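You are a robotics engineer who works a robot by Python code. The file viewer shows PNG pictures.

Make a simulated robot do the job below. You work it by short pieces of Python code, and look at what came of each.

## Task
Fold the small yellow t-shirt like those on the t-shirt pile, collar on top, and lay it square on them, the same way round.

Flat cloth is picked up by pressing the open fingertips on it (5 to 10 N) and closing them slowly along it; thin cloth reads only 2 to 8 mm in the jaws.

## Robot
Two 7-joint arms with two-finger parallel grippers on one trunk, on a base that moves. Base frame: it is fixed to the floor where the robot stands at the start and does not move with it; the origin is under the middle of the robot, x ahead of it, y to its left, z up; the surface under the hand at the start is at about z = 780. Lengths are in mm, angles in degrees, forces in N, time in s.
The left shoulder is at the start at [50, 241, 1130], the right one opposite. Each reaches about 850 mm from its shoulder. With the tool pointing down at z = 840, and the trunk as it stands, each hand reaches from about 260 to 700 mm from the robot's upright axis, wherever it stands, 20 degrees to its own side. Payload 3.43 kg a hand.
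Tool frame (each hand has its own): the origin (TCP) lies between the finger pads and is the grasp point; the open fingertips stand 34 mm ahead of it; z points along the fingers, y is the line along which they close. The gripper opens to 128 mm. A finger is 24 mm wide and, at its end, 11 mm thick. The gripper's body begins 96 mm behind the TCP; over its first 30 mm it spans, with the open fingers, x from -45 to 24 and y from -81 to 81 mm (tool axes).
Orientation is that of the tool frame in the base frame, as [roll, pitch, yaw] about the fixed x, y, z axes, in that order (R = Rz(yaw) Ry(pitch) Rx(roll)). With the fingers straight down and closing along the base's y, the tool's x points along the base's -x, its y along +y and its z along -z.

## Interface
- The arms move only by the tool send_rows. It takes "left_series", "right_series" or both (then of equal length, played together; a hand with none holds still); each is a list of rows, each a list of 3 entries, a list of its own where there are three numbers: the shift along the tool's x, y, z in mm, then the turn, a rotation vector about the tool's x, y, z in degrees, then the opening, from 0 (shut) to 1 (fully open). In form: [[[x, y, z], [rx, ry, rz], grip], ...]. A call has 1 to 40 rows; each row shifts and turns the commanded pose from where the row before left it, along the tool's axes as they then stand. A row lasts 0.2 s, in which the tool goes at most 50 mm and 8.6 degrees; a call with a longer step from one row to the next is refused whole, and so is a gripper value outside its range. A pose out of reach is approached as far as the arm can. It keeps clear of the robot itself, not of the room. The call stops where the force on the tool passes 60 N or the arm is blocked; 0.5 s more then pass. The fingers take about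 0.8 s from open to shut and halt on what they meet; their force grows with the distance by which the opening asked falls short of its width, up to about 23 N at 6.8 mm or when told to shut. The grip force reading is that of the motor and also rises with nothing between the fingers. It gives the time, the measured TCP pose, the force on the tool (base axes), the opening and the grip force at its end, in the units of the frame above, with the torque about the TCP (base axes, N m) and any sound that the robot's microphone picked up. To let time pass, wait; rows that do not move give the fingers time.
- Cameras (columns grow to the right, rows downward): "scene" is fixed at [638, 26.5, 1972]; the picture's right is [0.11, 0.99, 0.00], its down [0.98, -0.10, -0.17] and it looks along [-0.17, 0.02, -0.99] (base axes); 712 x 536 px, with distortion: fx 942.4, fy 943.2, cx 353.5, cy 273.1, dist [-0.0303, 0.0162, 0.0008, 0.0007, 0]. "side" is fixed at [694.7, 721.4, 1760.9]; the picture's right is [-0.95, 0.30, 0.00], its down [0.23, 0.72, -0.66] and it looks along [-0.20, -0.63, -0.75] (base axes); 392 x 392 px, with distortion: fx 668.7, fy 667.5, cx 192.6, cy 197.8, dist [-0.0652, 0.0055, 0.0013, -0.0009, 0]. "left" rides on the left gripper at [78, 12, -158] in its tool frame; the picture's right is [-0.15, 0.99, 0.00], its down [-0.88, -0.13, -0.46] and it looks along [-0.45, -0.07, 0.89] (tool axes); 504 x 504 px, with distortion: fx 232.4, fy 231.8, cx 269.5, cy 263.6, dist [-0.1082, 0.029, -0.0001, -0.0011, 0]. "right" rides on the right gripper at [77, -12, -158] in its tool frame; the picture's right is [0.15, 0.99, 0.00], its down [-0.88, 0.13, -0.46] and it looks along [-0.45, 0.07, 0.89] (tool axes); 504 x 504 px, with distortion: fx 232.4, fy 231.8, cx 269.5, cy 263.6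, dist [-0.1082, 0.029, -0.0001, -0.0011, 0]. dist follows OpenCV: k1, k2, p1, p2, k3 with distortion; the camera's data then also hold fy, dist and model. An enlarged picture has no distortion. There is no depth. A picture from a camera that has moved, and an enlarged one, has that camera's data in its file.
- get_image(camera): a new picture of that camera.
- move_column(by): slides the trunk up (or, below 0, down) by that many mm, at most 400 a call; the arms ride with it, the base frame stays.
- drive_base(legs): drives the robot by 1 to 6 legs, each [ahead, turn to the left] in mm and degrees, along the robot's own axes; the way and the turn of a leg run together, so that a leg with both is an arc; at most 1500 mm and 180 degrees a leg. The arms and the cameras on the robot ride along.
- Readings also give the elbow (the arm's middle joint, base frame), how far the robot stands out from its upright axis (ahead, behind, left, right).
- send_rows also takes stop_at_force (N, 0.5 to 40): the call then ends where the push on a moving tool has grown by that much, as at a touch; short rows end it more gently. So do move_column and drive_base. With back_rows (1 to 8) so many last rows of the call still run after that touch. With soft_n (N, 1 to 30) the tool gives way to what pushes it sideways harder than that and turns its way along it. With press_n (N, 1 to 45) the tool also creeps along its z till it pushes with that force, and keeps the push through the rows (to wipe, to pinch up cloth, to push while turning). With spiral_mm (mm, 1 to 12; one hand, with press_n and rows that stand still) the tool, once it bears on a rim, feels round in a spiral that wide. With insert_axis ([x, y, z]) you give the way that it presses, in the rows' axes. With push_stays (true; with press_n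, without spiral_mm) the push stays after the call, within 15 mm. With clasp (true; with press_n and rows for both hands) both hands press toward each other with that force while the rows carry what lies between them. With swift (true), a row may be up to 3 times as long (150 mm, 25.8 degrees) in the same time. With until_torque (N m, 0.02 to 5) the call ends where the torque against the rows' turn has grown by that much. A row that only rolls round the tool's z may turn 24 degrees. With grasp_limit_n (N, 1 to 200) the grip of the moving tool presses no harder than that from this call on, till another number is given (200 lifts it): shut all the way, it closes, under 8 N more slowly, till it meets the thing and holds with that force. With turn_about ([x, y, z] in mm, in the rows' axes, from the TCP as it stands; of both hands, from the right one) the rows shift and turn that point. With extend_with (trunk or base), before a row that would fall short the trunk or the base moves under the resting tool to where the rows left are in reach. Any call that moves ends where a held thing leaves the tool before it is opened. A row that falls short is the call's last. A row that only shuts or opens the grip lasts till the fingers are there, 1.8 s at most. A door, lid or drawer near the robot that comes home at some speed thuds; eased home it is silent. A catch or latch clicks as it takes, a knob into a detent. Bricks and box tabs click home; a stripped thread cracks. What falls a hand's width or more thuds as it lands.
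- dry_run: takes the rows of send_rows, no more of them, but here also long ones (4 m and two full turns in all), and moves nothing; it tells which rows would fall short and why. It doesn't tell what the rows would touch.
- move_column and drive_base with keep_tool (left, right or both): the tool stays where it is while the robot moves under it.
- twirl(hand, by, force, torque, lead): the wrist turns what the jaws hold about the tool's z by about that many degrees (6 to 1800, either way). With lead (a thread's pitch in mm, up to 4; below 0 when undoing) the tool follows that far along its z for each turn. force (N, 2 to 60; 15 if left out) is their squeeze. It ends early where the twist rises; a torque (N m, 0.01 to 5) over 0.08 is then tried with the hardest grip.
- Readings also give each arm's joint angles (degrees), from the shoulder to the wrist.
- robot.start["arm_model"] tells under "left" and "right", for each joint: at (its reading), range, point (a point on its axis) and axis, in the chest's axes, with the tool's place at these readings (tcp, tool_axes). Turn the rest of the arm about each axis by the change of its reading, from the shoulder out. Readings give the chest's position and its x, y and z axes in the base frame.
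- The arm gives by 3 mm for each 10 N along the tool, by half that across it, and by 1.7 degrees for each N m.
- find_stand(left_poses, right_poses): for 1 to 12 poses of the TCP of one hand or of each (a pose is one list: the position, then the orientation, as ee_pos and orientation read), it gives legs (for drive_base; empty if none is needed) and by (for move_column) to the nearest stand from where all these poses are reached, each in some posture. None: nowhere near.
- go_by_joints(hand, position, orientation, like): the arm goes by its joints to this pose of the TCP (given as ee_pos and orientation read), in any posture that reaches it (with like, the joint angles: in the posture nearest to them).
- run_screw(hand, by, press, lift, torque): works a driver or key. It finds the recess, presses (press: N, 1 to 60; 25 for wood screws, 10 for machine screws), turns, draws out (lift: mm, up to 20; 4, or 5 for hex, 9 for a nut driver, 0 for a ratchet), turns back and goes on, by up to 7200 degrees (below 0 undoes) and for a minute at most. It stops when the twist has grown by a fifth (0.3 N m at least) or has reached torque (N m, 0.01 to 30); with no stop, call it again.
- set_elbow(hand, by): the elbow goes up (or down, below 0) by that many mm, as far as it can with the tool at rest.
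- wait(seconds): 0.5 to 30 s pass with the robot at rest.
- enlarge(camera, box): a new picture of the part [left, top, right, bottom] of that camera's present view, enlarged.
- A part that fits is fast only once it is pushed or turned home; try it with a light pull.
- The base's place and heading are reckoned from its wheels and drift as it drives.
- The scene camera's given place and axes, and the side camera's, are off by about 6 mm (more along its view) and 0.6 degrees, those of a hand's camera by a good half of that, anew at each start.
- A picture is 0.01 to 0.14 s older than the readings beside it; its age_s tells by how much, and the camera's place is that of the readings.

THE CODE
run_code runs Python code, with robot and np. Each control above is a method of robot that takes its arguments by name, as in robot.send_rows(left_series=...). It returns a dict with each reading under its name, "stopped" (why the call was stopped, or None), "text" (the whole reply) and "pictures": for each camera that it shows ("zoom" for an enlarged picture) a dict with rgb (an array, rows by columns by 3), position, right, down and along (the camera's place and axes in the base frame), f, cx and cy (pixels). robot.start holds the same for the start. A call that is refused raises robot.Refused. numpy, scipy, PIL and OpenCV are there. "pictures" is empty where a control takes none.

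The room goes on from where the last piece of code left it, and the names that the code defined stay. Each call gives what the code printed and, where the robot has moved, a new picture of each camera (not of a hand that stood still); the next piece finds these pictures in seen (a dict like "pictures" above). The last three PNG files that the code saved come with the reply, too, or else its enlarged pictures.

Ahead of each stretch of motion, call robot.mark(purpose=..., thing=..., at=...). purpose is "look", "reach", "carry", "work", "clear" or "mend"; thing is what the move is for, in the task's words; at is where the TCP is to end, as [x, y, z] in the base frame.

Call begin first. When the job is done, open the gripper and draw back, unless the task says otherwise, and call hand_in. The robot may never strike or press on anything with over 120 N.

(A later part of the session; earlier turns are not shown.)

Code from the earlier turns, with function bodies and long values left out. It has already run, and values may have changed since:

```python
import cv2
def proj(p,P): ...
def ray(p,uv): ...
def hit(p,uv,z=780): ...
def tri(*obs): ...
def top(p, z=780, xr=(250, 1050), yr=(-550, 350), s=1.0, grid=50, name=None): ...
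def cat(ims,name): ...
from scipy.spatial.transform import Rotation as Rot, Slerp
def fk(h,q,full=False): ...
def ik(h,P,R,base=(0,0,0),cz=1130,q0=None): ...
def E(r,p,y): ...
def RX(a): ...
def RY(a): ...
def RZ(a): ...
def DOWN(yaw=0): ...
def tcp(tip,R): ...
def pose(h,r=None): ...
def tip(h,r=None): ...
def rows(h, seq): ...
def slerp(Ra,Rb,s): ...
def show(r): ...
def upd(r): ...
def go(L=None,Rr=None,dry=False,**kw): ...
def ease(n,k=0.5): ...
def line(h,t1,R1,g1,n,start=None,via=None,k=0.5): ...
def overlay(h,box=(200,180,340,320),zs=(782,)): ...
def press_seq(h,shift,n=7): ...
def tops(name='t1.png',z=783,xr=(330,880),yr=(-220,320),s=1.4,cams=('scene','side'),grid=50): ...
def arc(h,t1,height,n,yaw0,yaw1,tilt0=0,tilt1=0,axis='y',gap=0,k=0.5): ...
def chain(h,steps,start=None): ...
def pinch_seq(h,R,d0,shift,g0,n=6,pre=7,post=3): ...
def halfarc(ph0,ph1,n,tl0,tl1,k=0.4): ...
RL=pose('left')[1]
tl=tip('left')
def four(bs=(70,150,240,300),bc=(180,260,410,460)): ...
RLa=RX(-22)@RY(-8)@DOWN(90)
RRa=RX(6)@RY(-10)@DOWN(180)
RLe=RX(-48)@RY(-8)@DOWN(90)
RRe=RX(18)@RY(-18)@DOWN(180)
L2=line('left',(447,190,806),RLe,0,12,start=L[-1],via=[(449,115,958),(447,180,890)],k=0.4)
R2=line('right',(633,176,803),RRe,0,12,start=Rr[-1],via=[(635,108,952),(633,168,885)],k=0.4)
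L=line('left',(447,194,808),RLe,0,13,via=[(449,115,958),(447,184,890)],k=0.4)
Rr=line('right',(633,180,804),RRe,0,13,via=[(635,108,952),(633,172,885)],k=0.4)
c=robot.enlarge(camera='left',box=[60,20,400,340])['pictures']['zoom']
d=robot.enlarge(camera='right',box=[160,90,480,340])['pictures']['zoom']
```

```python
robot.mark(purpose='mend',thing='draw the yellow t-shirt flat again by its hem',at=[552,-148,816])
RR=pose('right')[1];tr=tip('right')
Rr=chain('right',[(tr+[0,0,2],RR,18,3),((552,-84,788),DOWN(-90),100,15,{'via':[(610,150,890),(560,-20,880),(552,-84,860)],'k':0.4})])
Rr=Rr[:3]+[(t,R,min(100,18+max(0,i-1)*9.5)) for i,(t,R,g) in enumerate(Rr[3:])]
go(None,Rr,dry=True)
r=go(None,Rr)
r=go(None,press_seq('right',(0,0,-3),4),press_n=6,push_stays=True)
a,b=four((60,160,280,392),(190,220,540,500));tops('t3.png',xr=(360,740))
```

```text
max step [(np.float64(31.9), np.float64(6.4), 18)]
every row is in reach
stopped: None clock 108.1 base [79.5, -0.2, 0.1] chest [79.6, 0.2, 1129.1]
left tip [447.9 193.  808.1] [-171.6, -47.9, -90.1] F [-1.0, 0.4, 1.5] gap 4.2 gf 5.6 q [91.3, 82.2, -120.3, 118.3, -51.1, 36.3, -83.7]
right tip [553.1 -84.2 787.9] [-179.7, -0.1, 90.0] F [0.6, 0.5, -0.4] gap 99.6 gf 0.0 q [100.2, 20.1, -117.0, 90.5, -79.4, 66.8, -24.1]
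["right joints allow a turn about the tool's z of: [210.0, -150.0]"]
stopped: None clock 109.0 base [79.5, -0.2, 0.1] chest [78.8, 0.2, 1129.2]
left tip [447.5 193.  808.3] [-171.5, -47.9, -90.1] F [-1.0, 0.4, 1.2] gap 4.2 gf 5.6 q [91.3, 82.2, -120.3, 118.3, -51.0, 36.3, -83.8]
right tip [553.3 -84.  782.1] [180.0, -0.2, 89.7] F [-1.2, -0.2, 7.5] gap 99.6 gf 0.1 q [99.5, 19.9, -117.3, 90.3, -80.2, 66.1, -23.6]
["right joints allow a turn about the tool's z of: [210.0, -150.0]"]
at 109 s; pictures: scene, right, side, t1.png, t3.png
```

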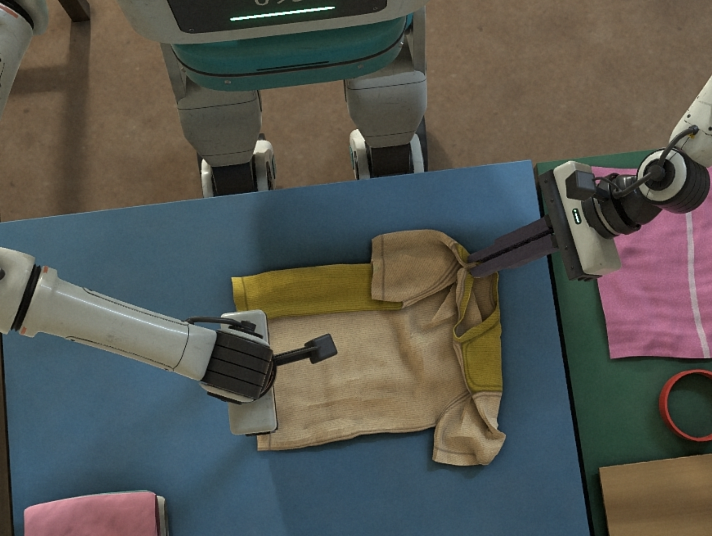

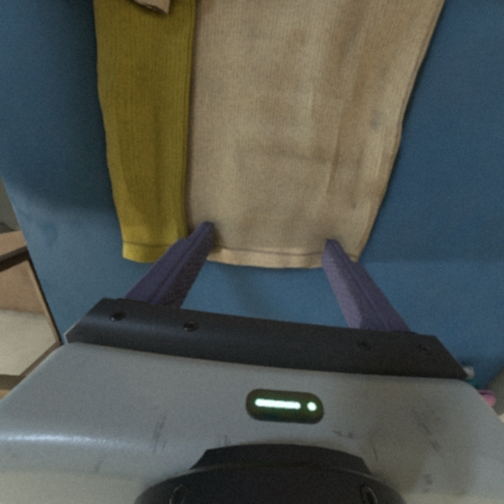

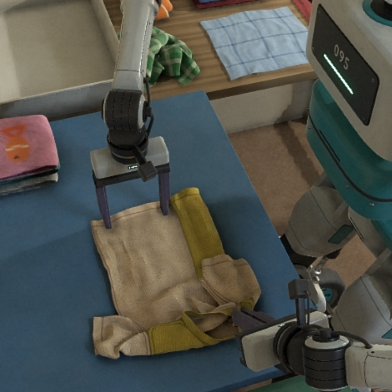

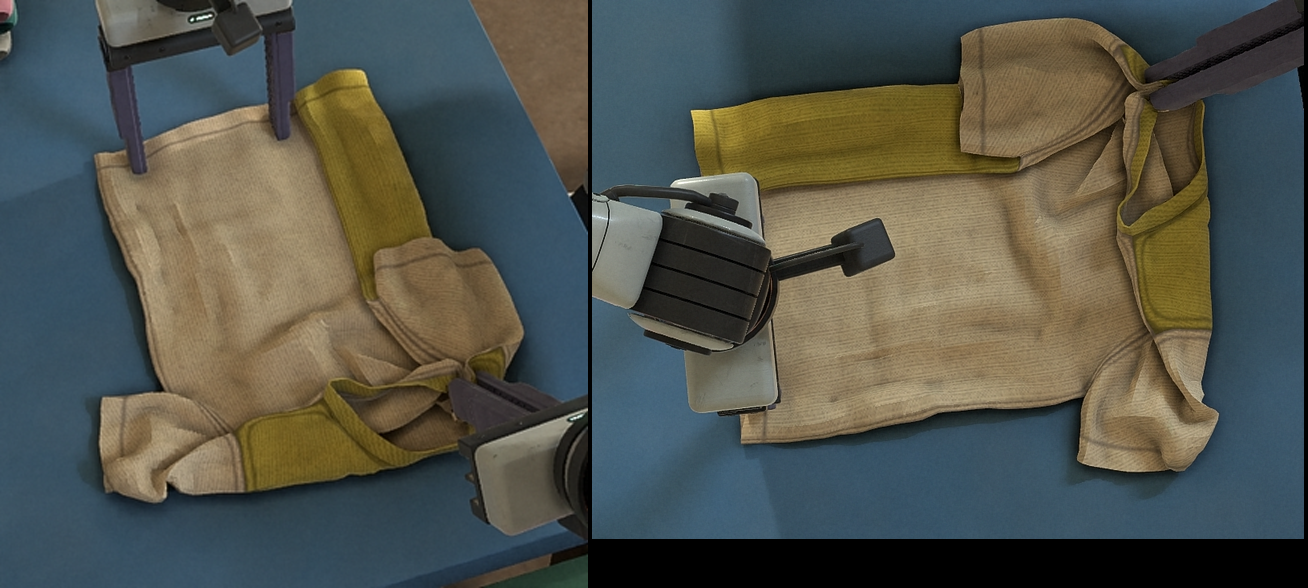

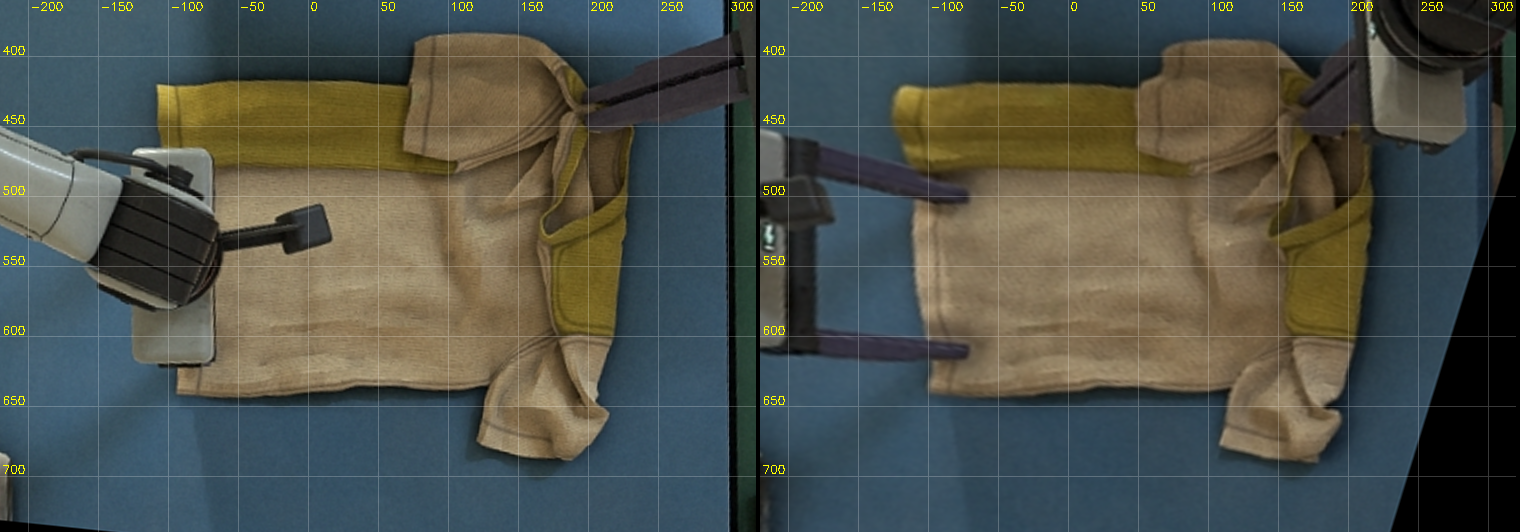

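```python
tr=tip('right');tl=tip('left')
Rr=line('right',tr+[10,-62,0],DOWN(-92),100,10);L=line('left',tl+[8,-14,4],RX(-60)@RY(-6)@DOWN(90),0,10)
go(L,Rr,dry=True)
r=go(L,Rr)
a,b=four((60,150,280,382),(170,220,520,500));tops('t3.png',xr=(360,740))
c=robot.enlarge(camera='left',box=[90,90,370,330])['pictures']['zoom'];d=robot.enlarge(camera='side',box=[150,260,260,370])['pictures']['zoom'];cat([c['rgb'],d['rgb']],'t2.png')
```

```text
max step [(np.float64(1.8), np.float64(1.2), 10), (np.float64(8.0), np.float64(0.2), 10)]
every row is in reach
stopped: None clock 111.5 base [79.5, -0.2, 0.1] chest [78.9, 0.5, 1130.1]
left tip [455.2 179.4 811.9] [-173.8, -60.4, -90.5] F [-1.0, 0.6, 1.3] gap 4.4 gf 5.6 q [82.9, 77.3, -118.3, 107.8, -22.7, 41.3, -110.7]
right tip [ 563.1 -142.9  782.1] [179.9, -0.2, 88.4] F [0.7, 4.2, 7.5] gap 99.6 gf 0.1 q [100.2, 28.5, -118.6, 92.6, -81.4, 65.9, -28.3]
["left joints allow a turn about the tool's z of: [70.0, -290.0]", "right joints allow a turn about the tool's z of: [210.0, -140.0]"]
at 112 s; pictures: scene, right, left, side, t1.png, t3.png, t2.png
```

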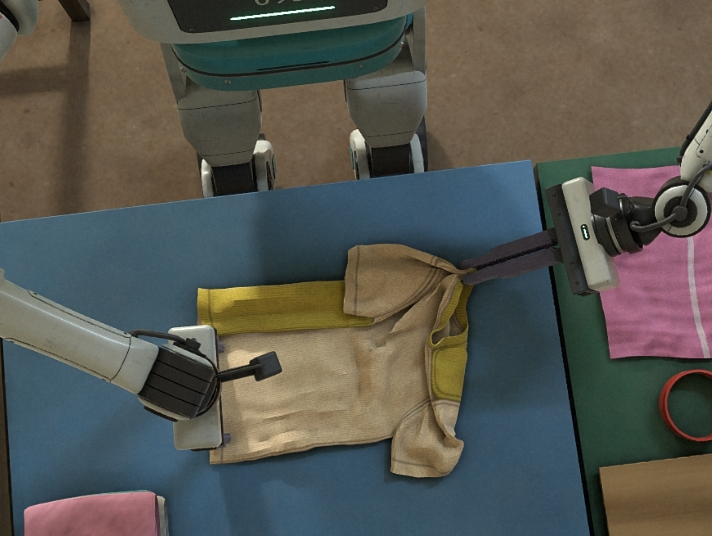

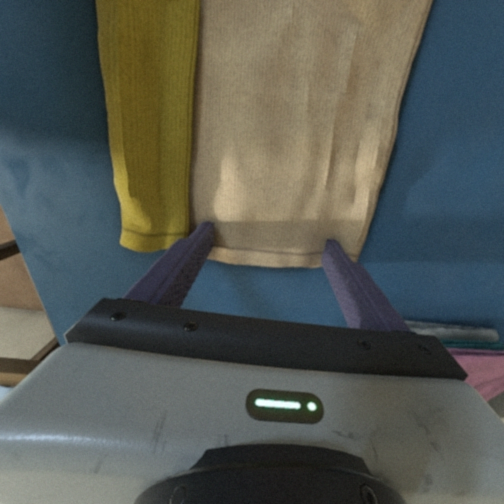

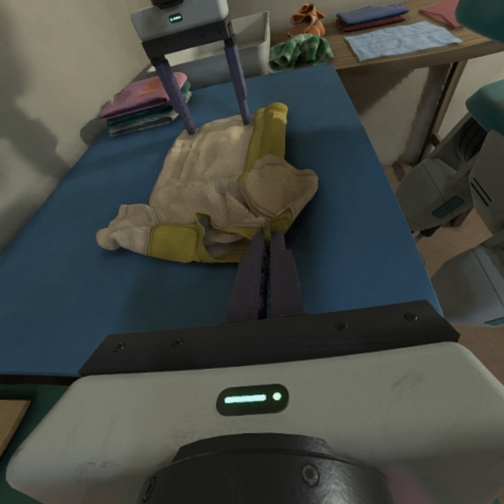

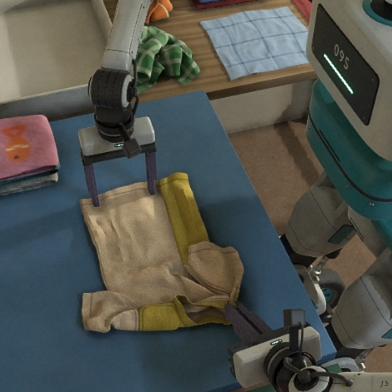

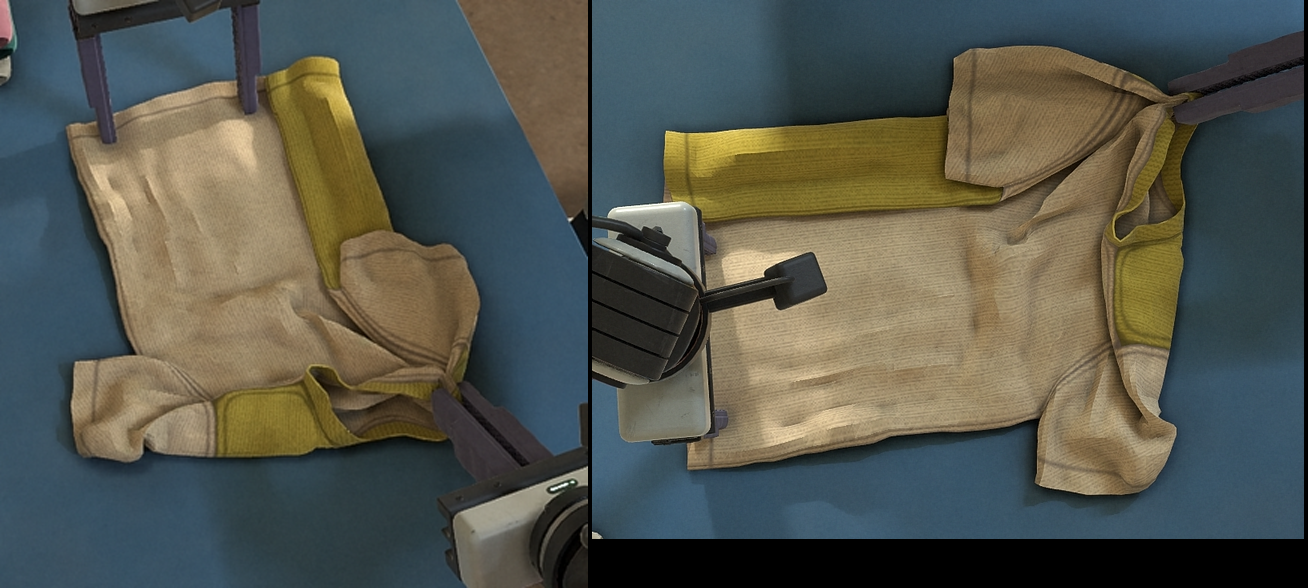

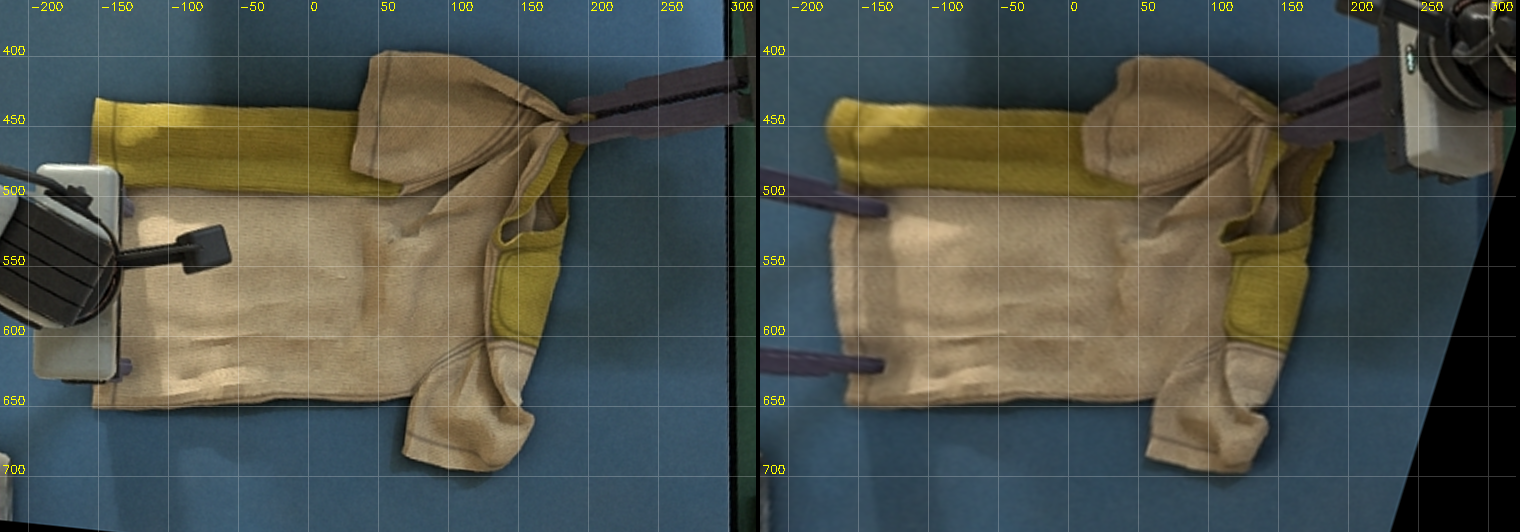

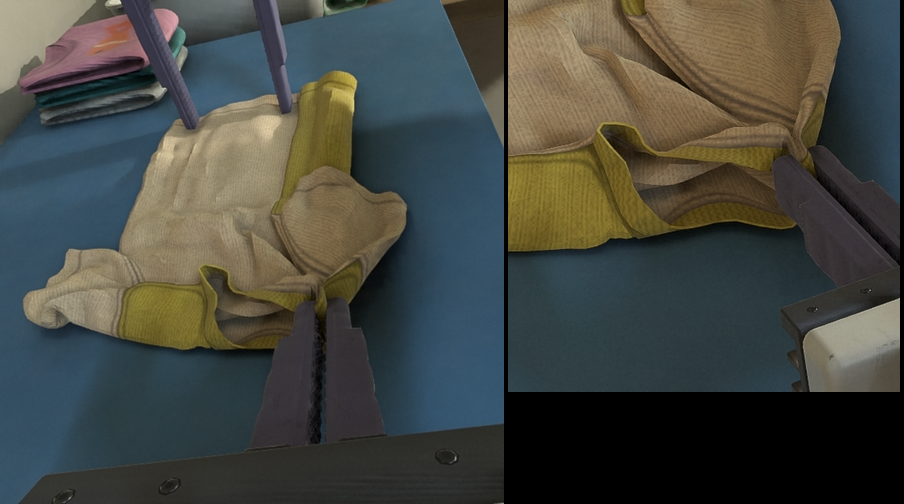

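```python
robot.mark(purpose='mend',thing='smooth the collar and shoulders of the yellow t-shirt open',at=[545,240,820])
RL=pose('left')[1];tl=tip('left')
L=chain('left',[(tl+[0,6,-4],RL,0,1),(tl+[0,10,-5],RL,20,3),((546,98,790),DOWN(90),82,12,{'via':[(452,235,860),(520,130,890),(546,96,850)],'k':0.4}),((546,160,788),DOWN(90),82,6),((546,228,785),DOWN(90),82,7),((530,245,850),DOWN(90),70,4,{'via':[(546,245,790)],'k':0.3})])
L=L[:4]+[(t,R,min(82,20+max(0,i-1)*8.5)) for i,(t,R,g) in enumerate(L[4:16])]+L[16:]
go(L,None,dry=True)
r=go(L,None)
a,b=four((60,150,280,382),(170,220,520,500));tops('t3.png',xr=(360,740))
c=robot.enlarge(camera='left',box=[90,60,420,330])['pictures']['zoom'];d=robot.enlarge(camera='right',box=[60,0,460,200])['pictures']['zoom'];cat([c['rgb'],d['rgb']],'t2.png')
```

```text
max step [(np.float64(26.1), np.float64(5.1), 33)]
every row is in reach
stopped: None clock 120.0 base [79.5, -0.2, 0.1] chest [78.9, 0.5, 1129.6]
left tip [530.7 244.9 850.2] [179.8, 0.0, -89.8] F [0.1, 1.3, 1.5] gap 69.7 gf 0.0 q [114.8, 46.3, -124.4, 105.0, -76.8, 71.0, -38.6]
right tip [ 563.3 -143.8  782.1] [179.9, -0.1, 88.4] F [0.1, 3.2, 7.9] gap 99.6 gf 0.1 q [100.2, 28.5, -118.6, 92.5, -81.3, 66.1, -28.4]
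["left joints allow a turn about the tool's z of: [130.0, -210.0]"]
at 120 s; pictures: scene, left, side, t1.png, t3.png, t2.png
```

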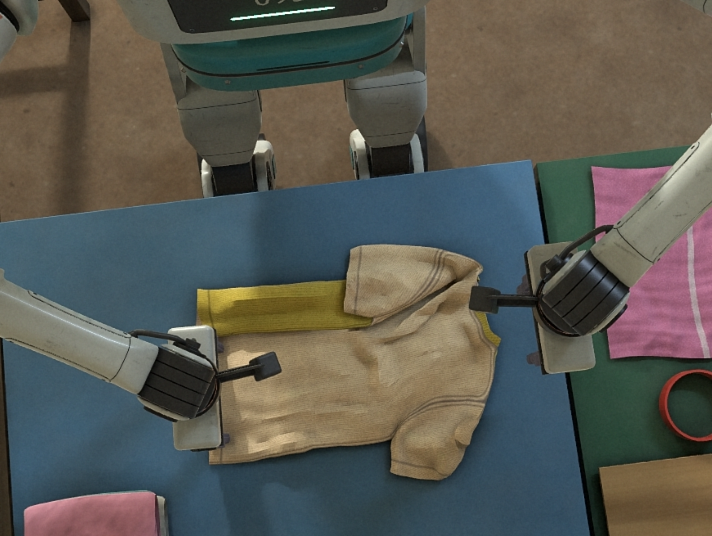

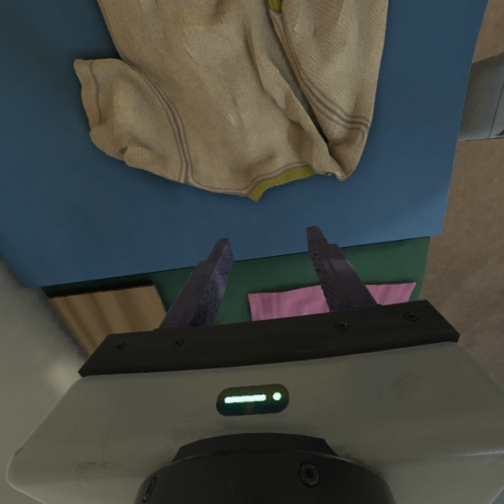

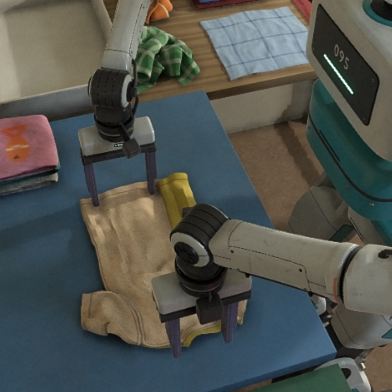

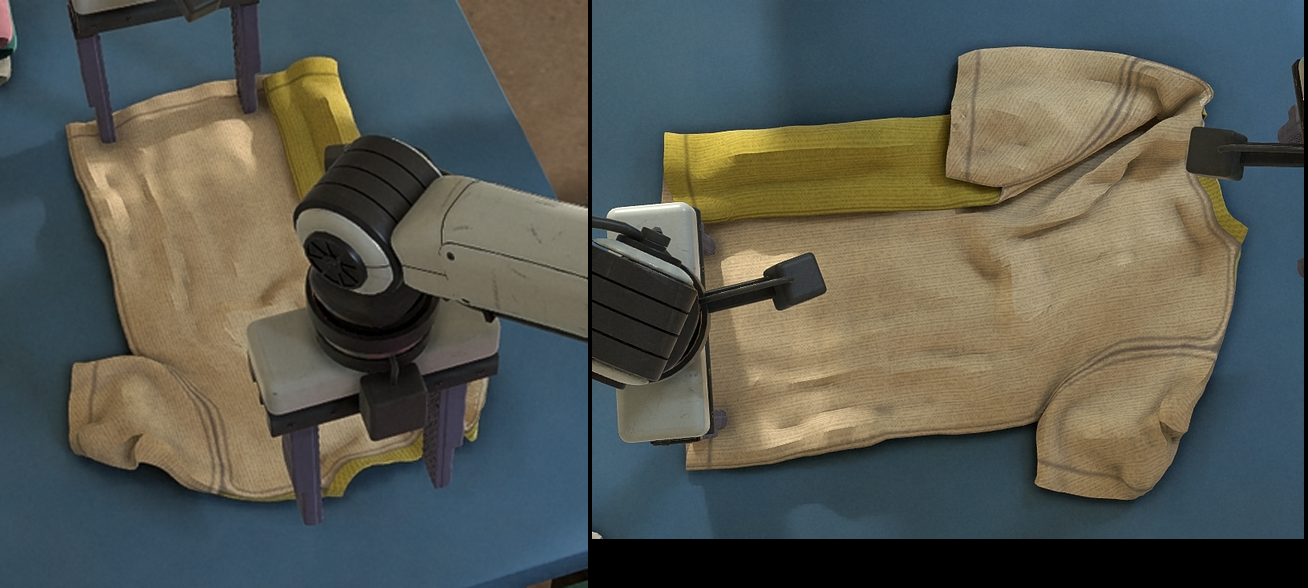

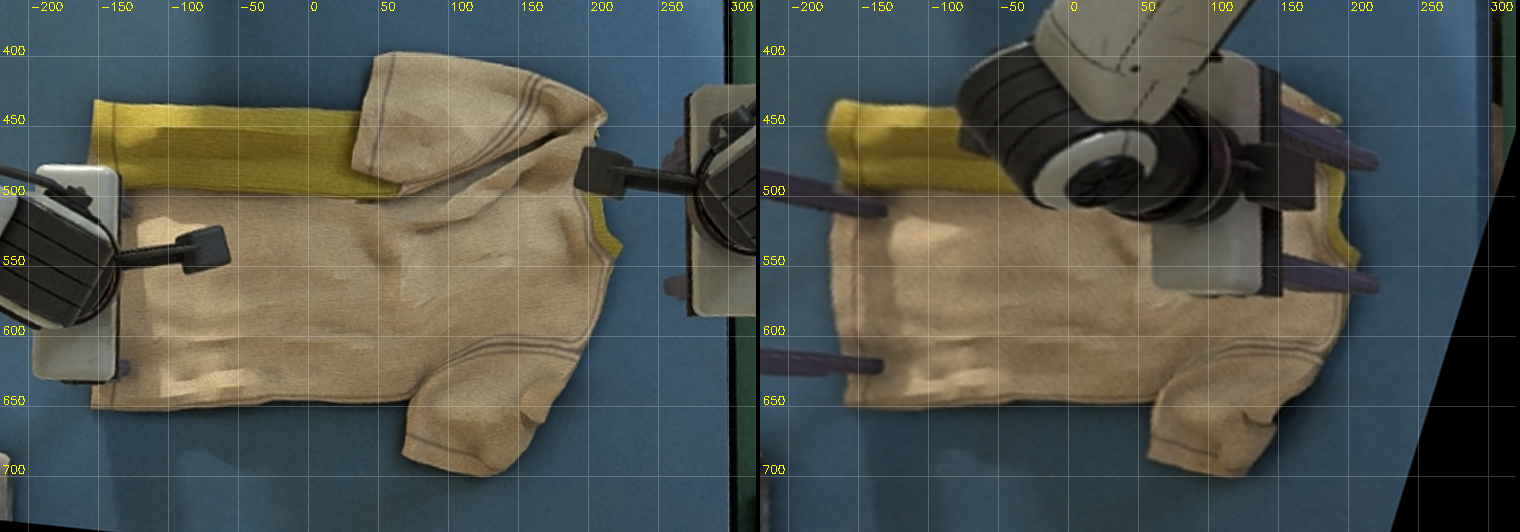

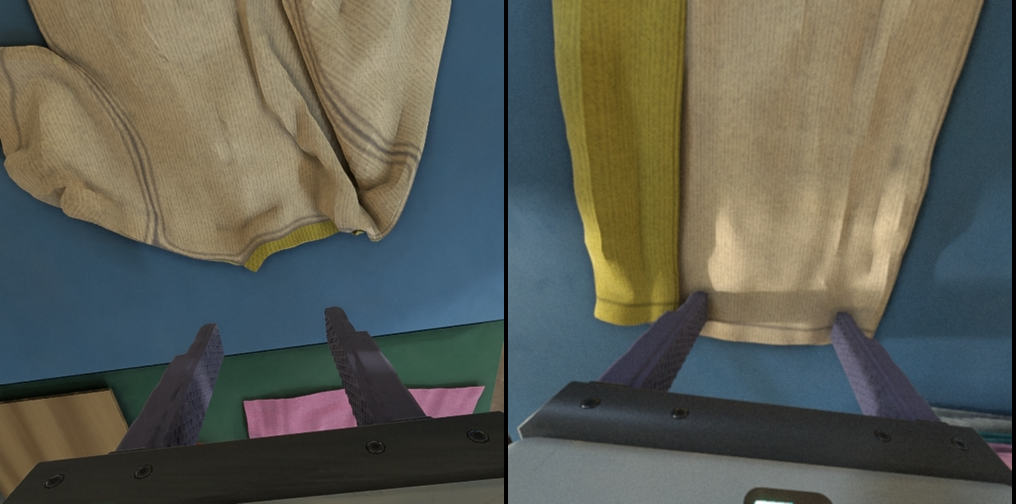

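```python
robot.mark(purpose='reach',thing='near sleeve of the yellow t-shirt',at=[412,64,816])
L=line('left',(411,64,803),DOWN(90),28,9,via=[(450,120,865),(411,64,850)])
L=[(t,R,max(28,70-(i+1)*7)) for i,(t,R,g) in enumerate(L)]
r=go(L,None)
p1,i1=overlay('left',box=(170,150,340,320));c=robot.enlarge(camera='right',box=[60,0,260,100])['pictures']['zoom']
pl=robot.get_image(camera='left')['pictures']['left']
cat([i1,top(pl,786,(370,540),(-10,160),3,25)],'t1.png');tops('t3.png',xr=(360,740))
```

```text
stopped: None clock 122.2 base [79.5, -0.2, 0.1] chest [78.9, 0.4, 1129.2]
left tip [410.8  63.3 802.4] [-180.0, 0.2, -89.8] F [0.0, 1.2, 2.6] gap 27.7 gf 0.0 q [109.6, 18.5, -120.8, 120.1, -84.7, 60.4, 5.2]
right tip [ 563.2 -143.8  782.1] [179.9, -0.1, 88.4] F [0.6, 3.2, 7.7] gap 99.6 gf 0.0 q [100.3, 28.5, -118.6, 92.5, -81.3, 66.1, -28.4]
["left joints allow a turn about the tool's z of: [170.0, -170.0]"]
at 122 s; pictures: scene, left, side, t1.png, t3.png
```

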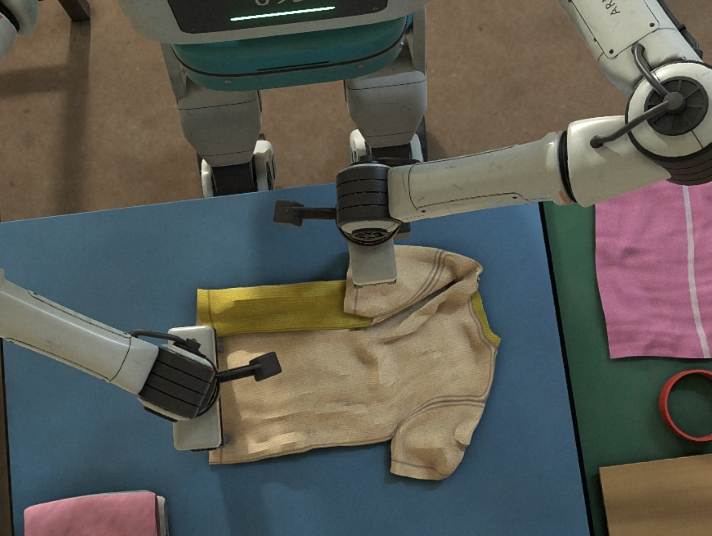

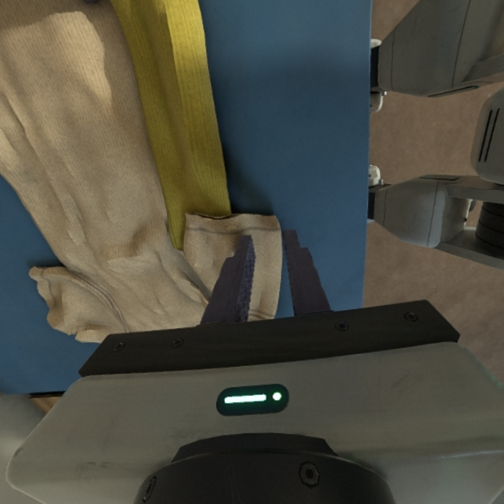

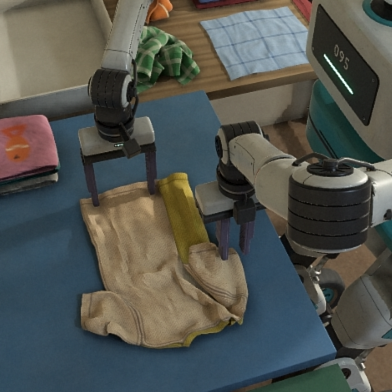

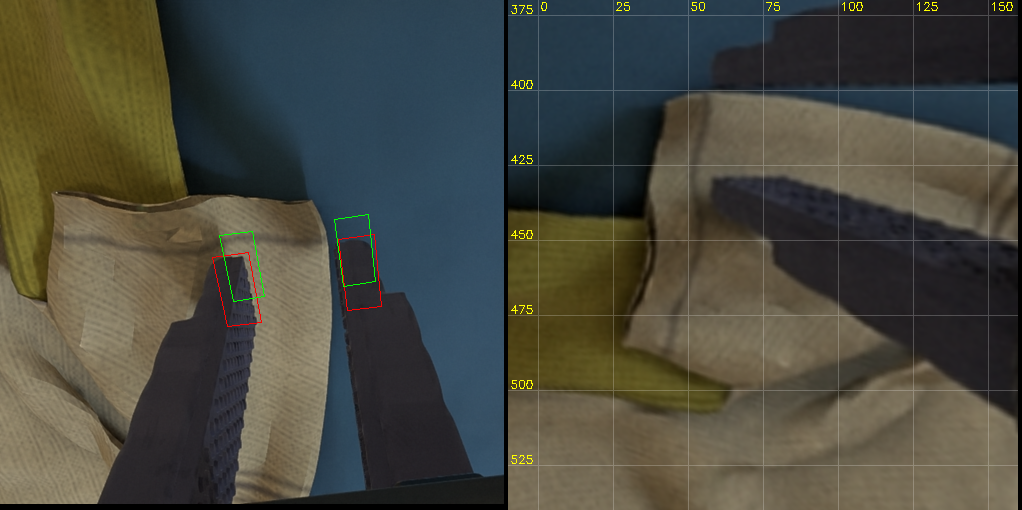

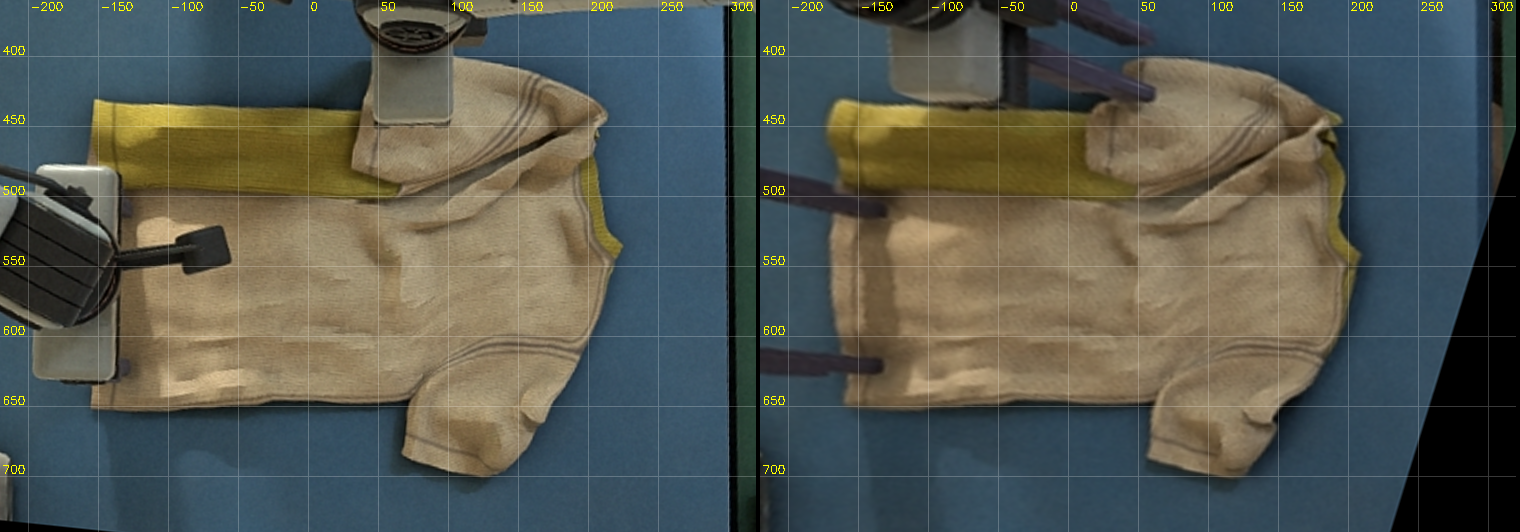

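```python
Rs=RY(-3.5)@DOWN(88)
r=go(pinch_seq('left',Rs,[2,0,-15],[-6,0,0],28,n=6,pre=7,post=3),None,press_n=8)
a=robot.enlarge(camera='left',box=[170,150,340,320])['pictures']['zoom'];c=robot.enlarge(camera='side',box=[170,200,280,330])['pictures']['zoom']
cat([a['rgb'],c['rgb']],'t1.png');tops('t3.png',xr=(360,740))
```

```text
stopped: None clock 125.6 base [79.5, -0.2, 0.1] chest [78.7, 0.5, 1129.3]
left tip [407.9  63.2 782.5] [-176.4, -0.2, -92.0] F [-0.3, 1.0, 8.9] gap 2.1 gf 7.0 q [108.2, 17.1, -123.4, 123.1, -93.8, 57.9, 10.9]
right tip [ 563.2 -143.9  782.1] [179.9, -0.1, 88.4] F [0.4, 3.3, 7.9] gap 99.6 gf 0.1 q [100.2, 28.5, -118.6, 92.5, -81.3, 66.1, -28.4]
["left joints allow a turn about the tool's z of: [180.0, -160.0]"]
at 126 s; pictures: scene, left, side, t1.png, t3.png
```

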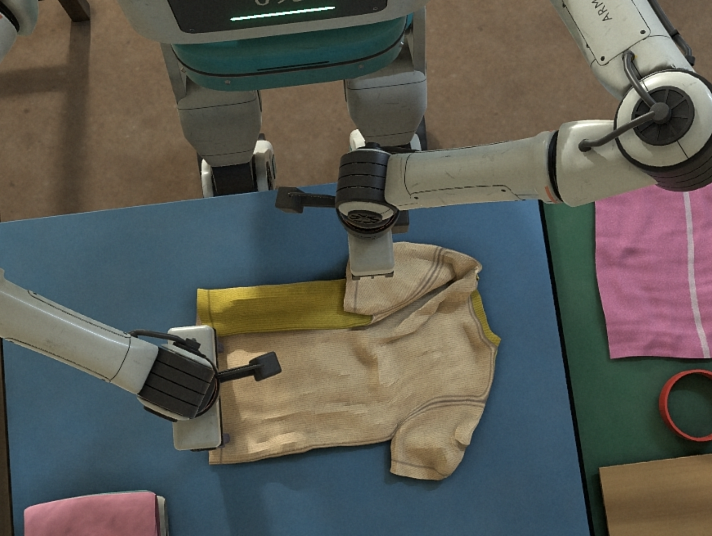

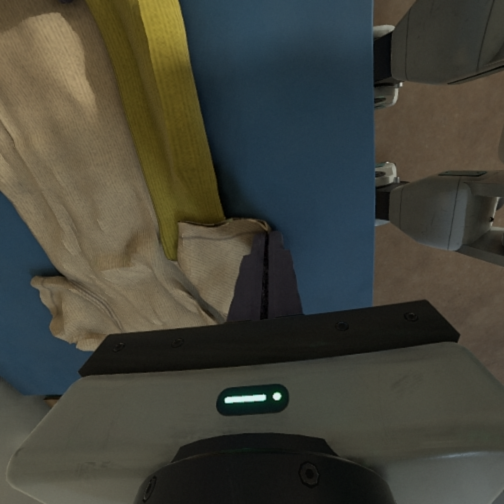

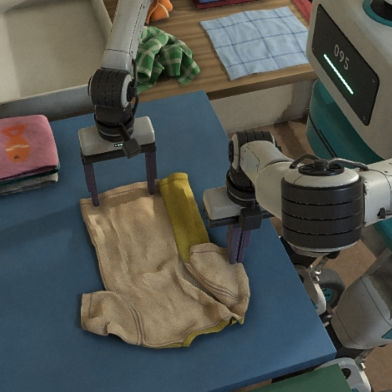

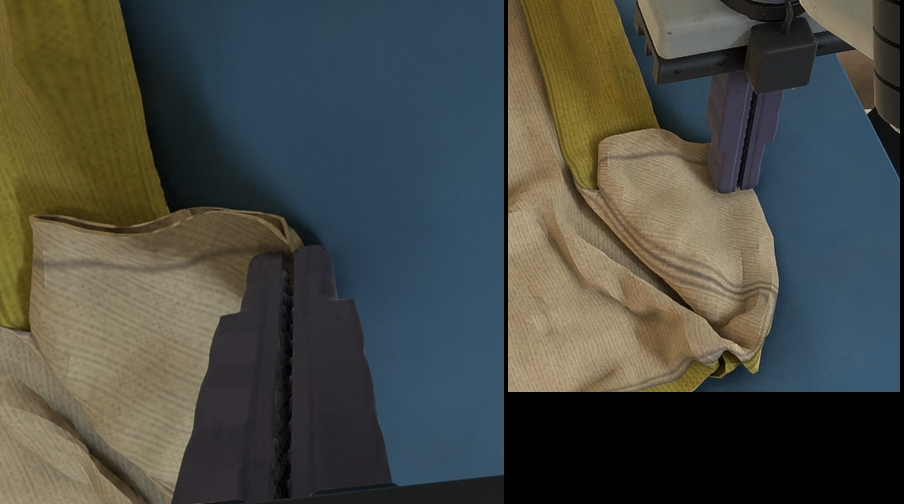

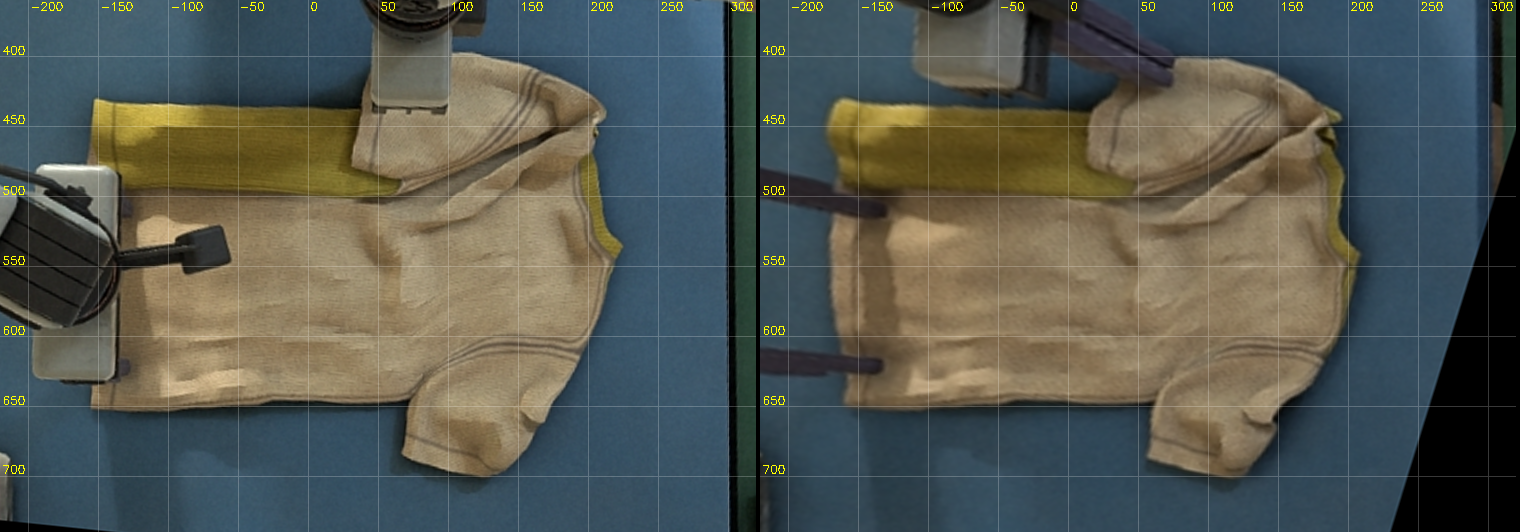

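```python
robot.mark(purpose='work',thing='fold the near sleeve of the yellow t-shirt in',at=[553,126,834])
ax=np.array([-.82,.57,0]);Re=Rot.from_rotvec(np.radians(18)*ax).as_matrix()@DOWN(145);print(Re[:,2])
L=line('left',(548,119,803),Re,0,17,via=[(345,95,805),(350,115,900),(480,120,925),(545,119,870)],k=0.4)
print([t.round() for t,_,_ in L])
go(L,None,dry=True)
r=go(L,None)
a,b=four((60,150,280,382),(170,220,520,500));tops('t3.png',xr=(360,740))
c=robot.enlarge(camera='left',box=[130,130,420,330])['pictures']['zoom'];d=robot.enlarge(camera='right',box=[60,0,460,200])['pictures']['zoom'];cat([c['rgb'],d['rgb']],'t2.png')
```

```text
[-0.17614756 -0.25340526 -0.95118758]
[array([397.,  69., 788.]), array([387.,  76., 796.]), array([379.,  83., 808.]), array([375.,  89., 822.]), array([377.,  96., 838.]), array([384., 102., 853.]), array([398., 107., 867.]), array([417., 111., 878.]), array([440., 114., 884.]), array([464., 116., 885.]), array([487., 118., 880.]), array([507., 118., 871.]), array([523., 119., 859.]), array([535., 119., 845.]), array([542., 119., 830.]), array([546., 119., 816.]), array([548., 119., 803.])]
max step [(np.float64(24.4), np.float64(3.6), 17)]
every row is in reach
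stopped: None clock 129.6 base [79.5, -0.2, 0.1] chest [78.9, 0.5, 1130.1]
left tip [547.1 119.2 800.7] [162.0, 0.2, -35.1] F [-1.4, 0.6, 1.7] gap 2.1 gf 7.6 q [99.9, 31.1, -118.7, 85.3, -59.4, 64.5, 6.7]
right tip [ 563.3 -143.9  782.1] [179.9, -0.1, 88.4] F [0.4, 3.0, 7.6] gap 99.6 gf 0.0 q [100.2, 28.5, -118.7, 92.5, -81.3, 66.0, -28.4]
["left joints allow a turn about the tool's z of: [180.0, -180.0]"]
at 130 s; pictures: scene, left, side, t1.png, t3.png, t2.png
```

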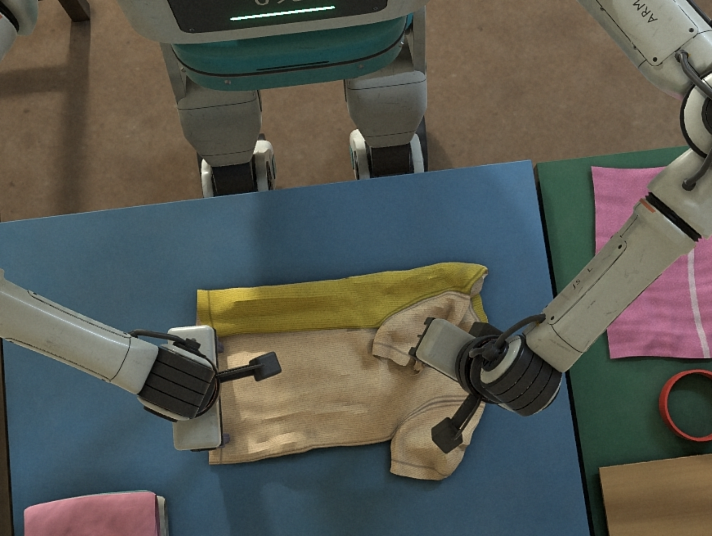

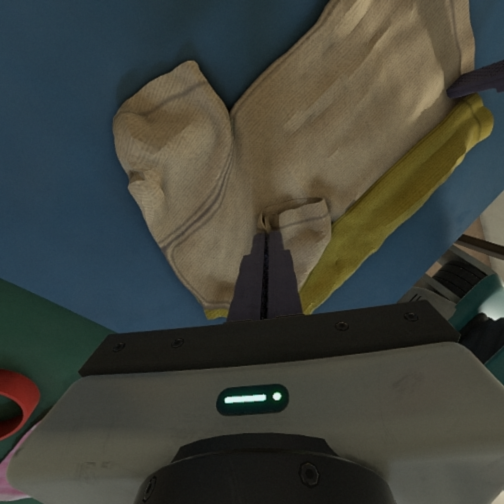

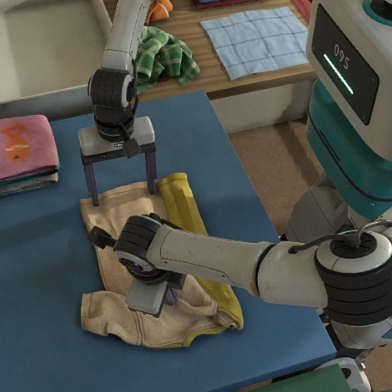

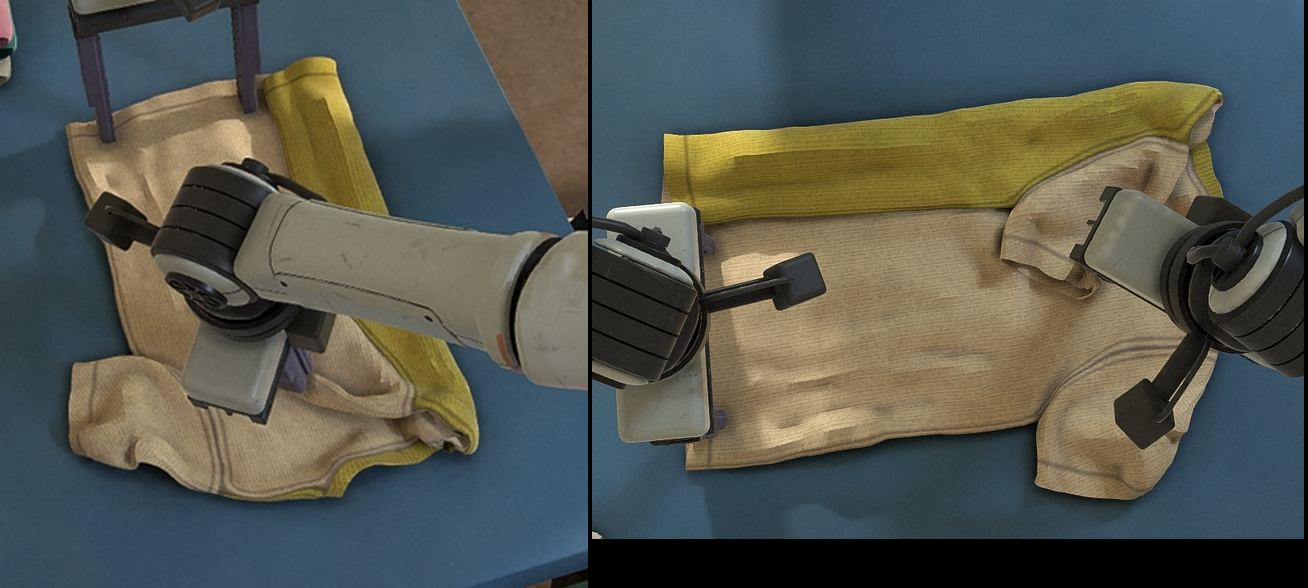

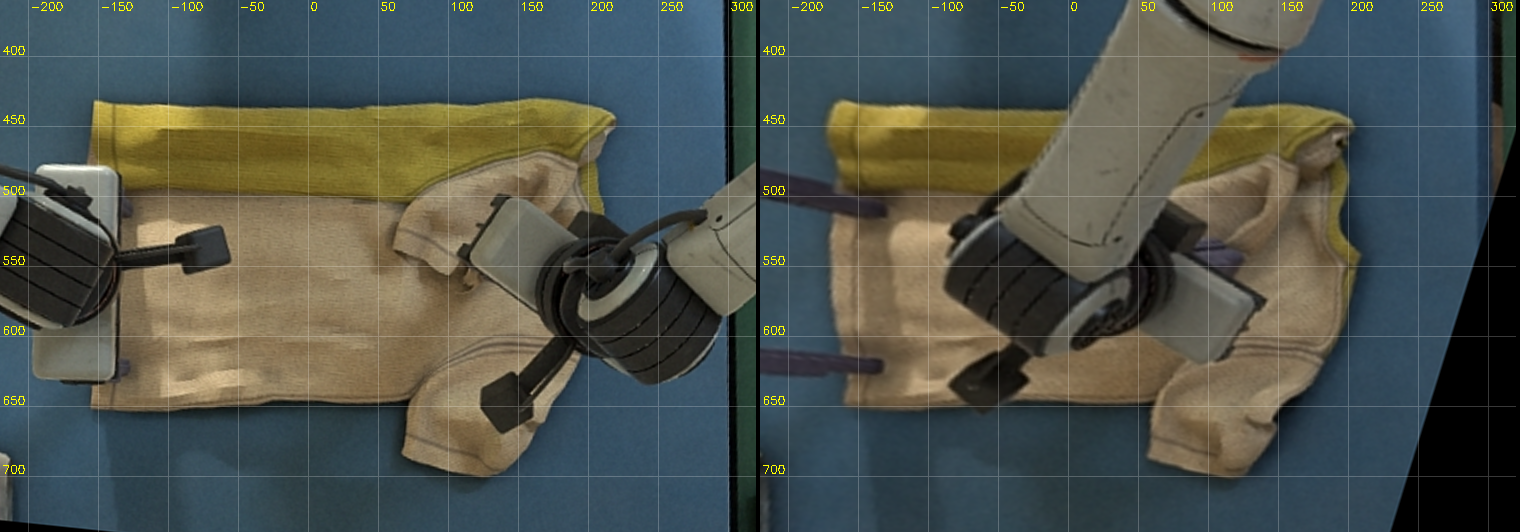

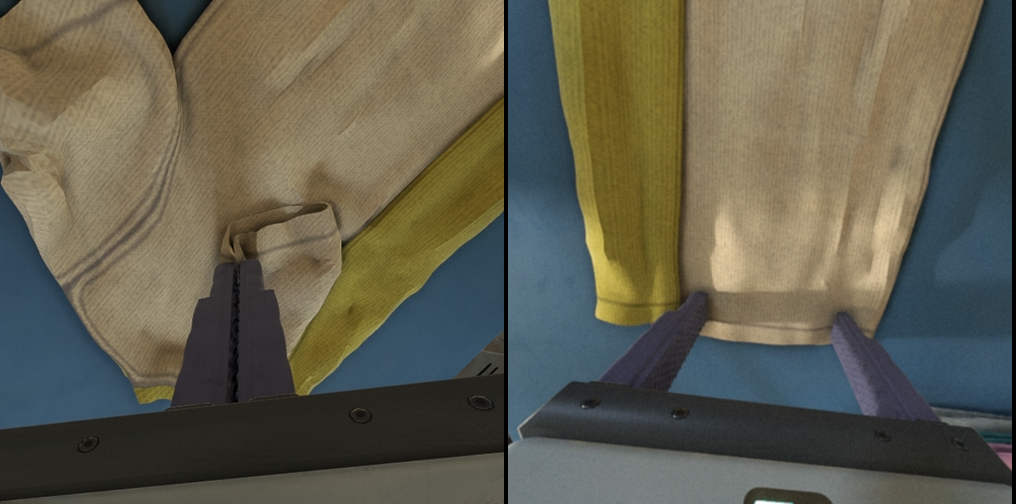

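```python
robot.mark(purpose='clear',thing='near sleeve of the yellow t-shirt',at=[580,150,830])
tl=tip('left');u=np.array([.65,.76,0])
L=chain('left',[(tl+u*9+[0,0,-3],slerp(pose('left')[1],DOWN(145),.5),22,3),((tl+u*42)*[1,1,0]+[0,0,793],DOWN(145),24,5)])
r=go(L,None)
robot.mark(purpose='reach',thing='far sleeve and far hem corner of the yellow t-shirt',at=[685,124,818])
RRf=RY(3.5)@DOWN(-90)
L=line('left',(684,124,812),DOWN(125),30,9,via=[(590,160,860),(684,124,860)])
Rr=line('right',(639,-138,797),RRf,28,9,via=[(563,-144,840),(639,-138,840)])
Rr=[(t,R,g) for (t,R,_),g in zip(Rr,(100,90,72,54,38,28,28,28,28))]
L=[(t,R,30) for t,R,g in L]
r=go(L,Rr)
p1,i1=overlay('left',box=(170,140,370,340));p2,i2=overlay('right');c=robot.enlarge(camera='side',box=[65,265,175,375])['pictures']['zoom'];cat([i1,i2,c['rgb']],'t1.png');tops('t3.png',xr=(380,740))
```

```text
stopped: None clock 132.2 base [79.5, -0.2, 0.1] chest [79.0, 0.5, 1130.1]
left tip [575.  151.1 792.8] [-179.9, 0.3, -35.0] F [-1.5, -1.0, 2.2] gap 24.5 gf 0.1 q [106.0, 25.2, -126.1, 89.5, -73.3, 62.4, 20.4]
right tip [ 563.3 -143.9  782.1] [179.9, -0.1, 88.4] F [0.2, 2.8, 7.7] gap 99.6 gf 0.0 q [100.2, 28.5, -118.7, 92.5, -81.3, 66.0, -28.4]
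["left joints allow a turn about the tool's z of: [190.0, -160.0]"]
stopped: None clock 135.0 base [79.5, -0.2, 0.1] chest [79.5, 0.2, 1130.3]
left tip [683.  124.  812.7] [179.9, -0.2, -54.9] F [-0.4, 0.5, 0.4] gap 29.6 gf 0.0 q [96.9, 10.3, -118.2, 51.0, -66.9, 73.8, -19.2]
right tip [ 638.7 -140.2  792.9] [-176.1, 0.5, 89.8] F [1.2, 0.5, -1.0] gap 27.9 gf 0.0 q [94.7, 17.6, -113.6, 62.9, -73.1, 75.8, -48.2]
["left joints allow a turn about the tool's z of: [150.0, -200.0]", "right joints allow a turn about the tool's z of: [230.0, -120.0]"]
at 135 s; pictures: scene, right, left, side, t1.png, t3.png
```

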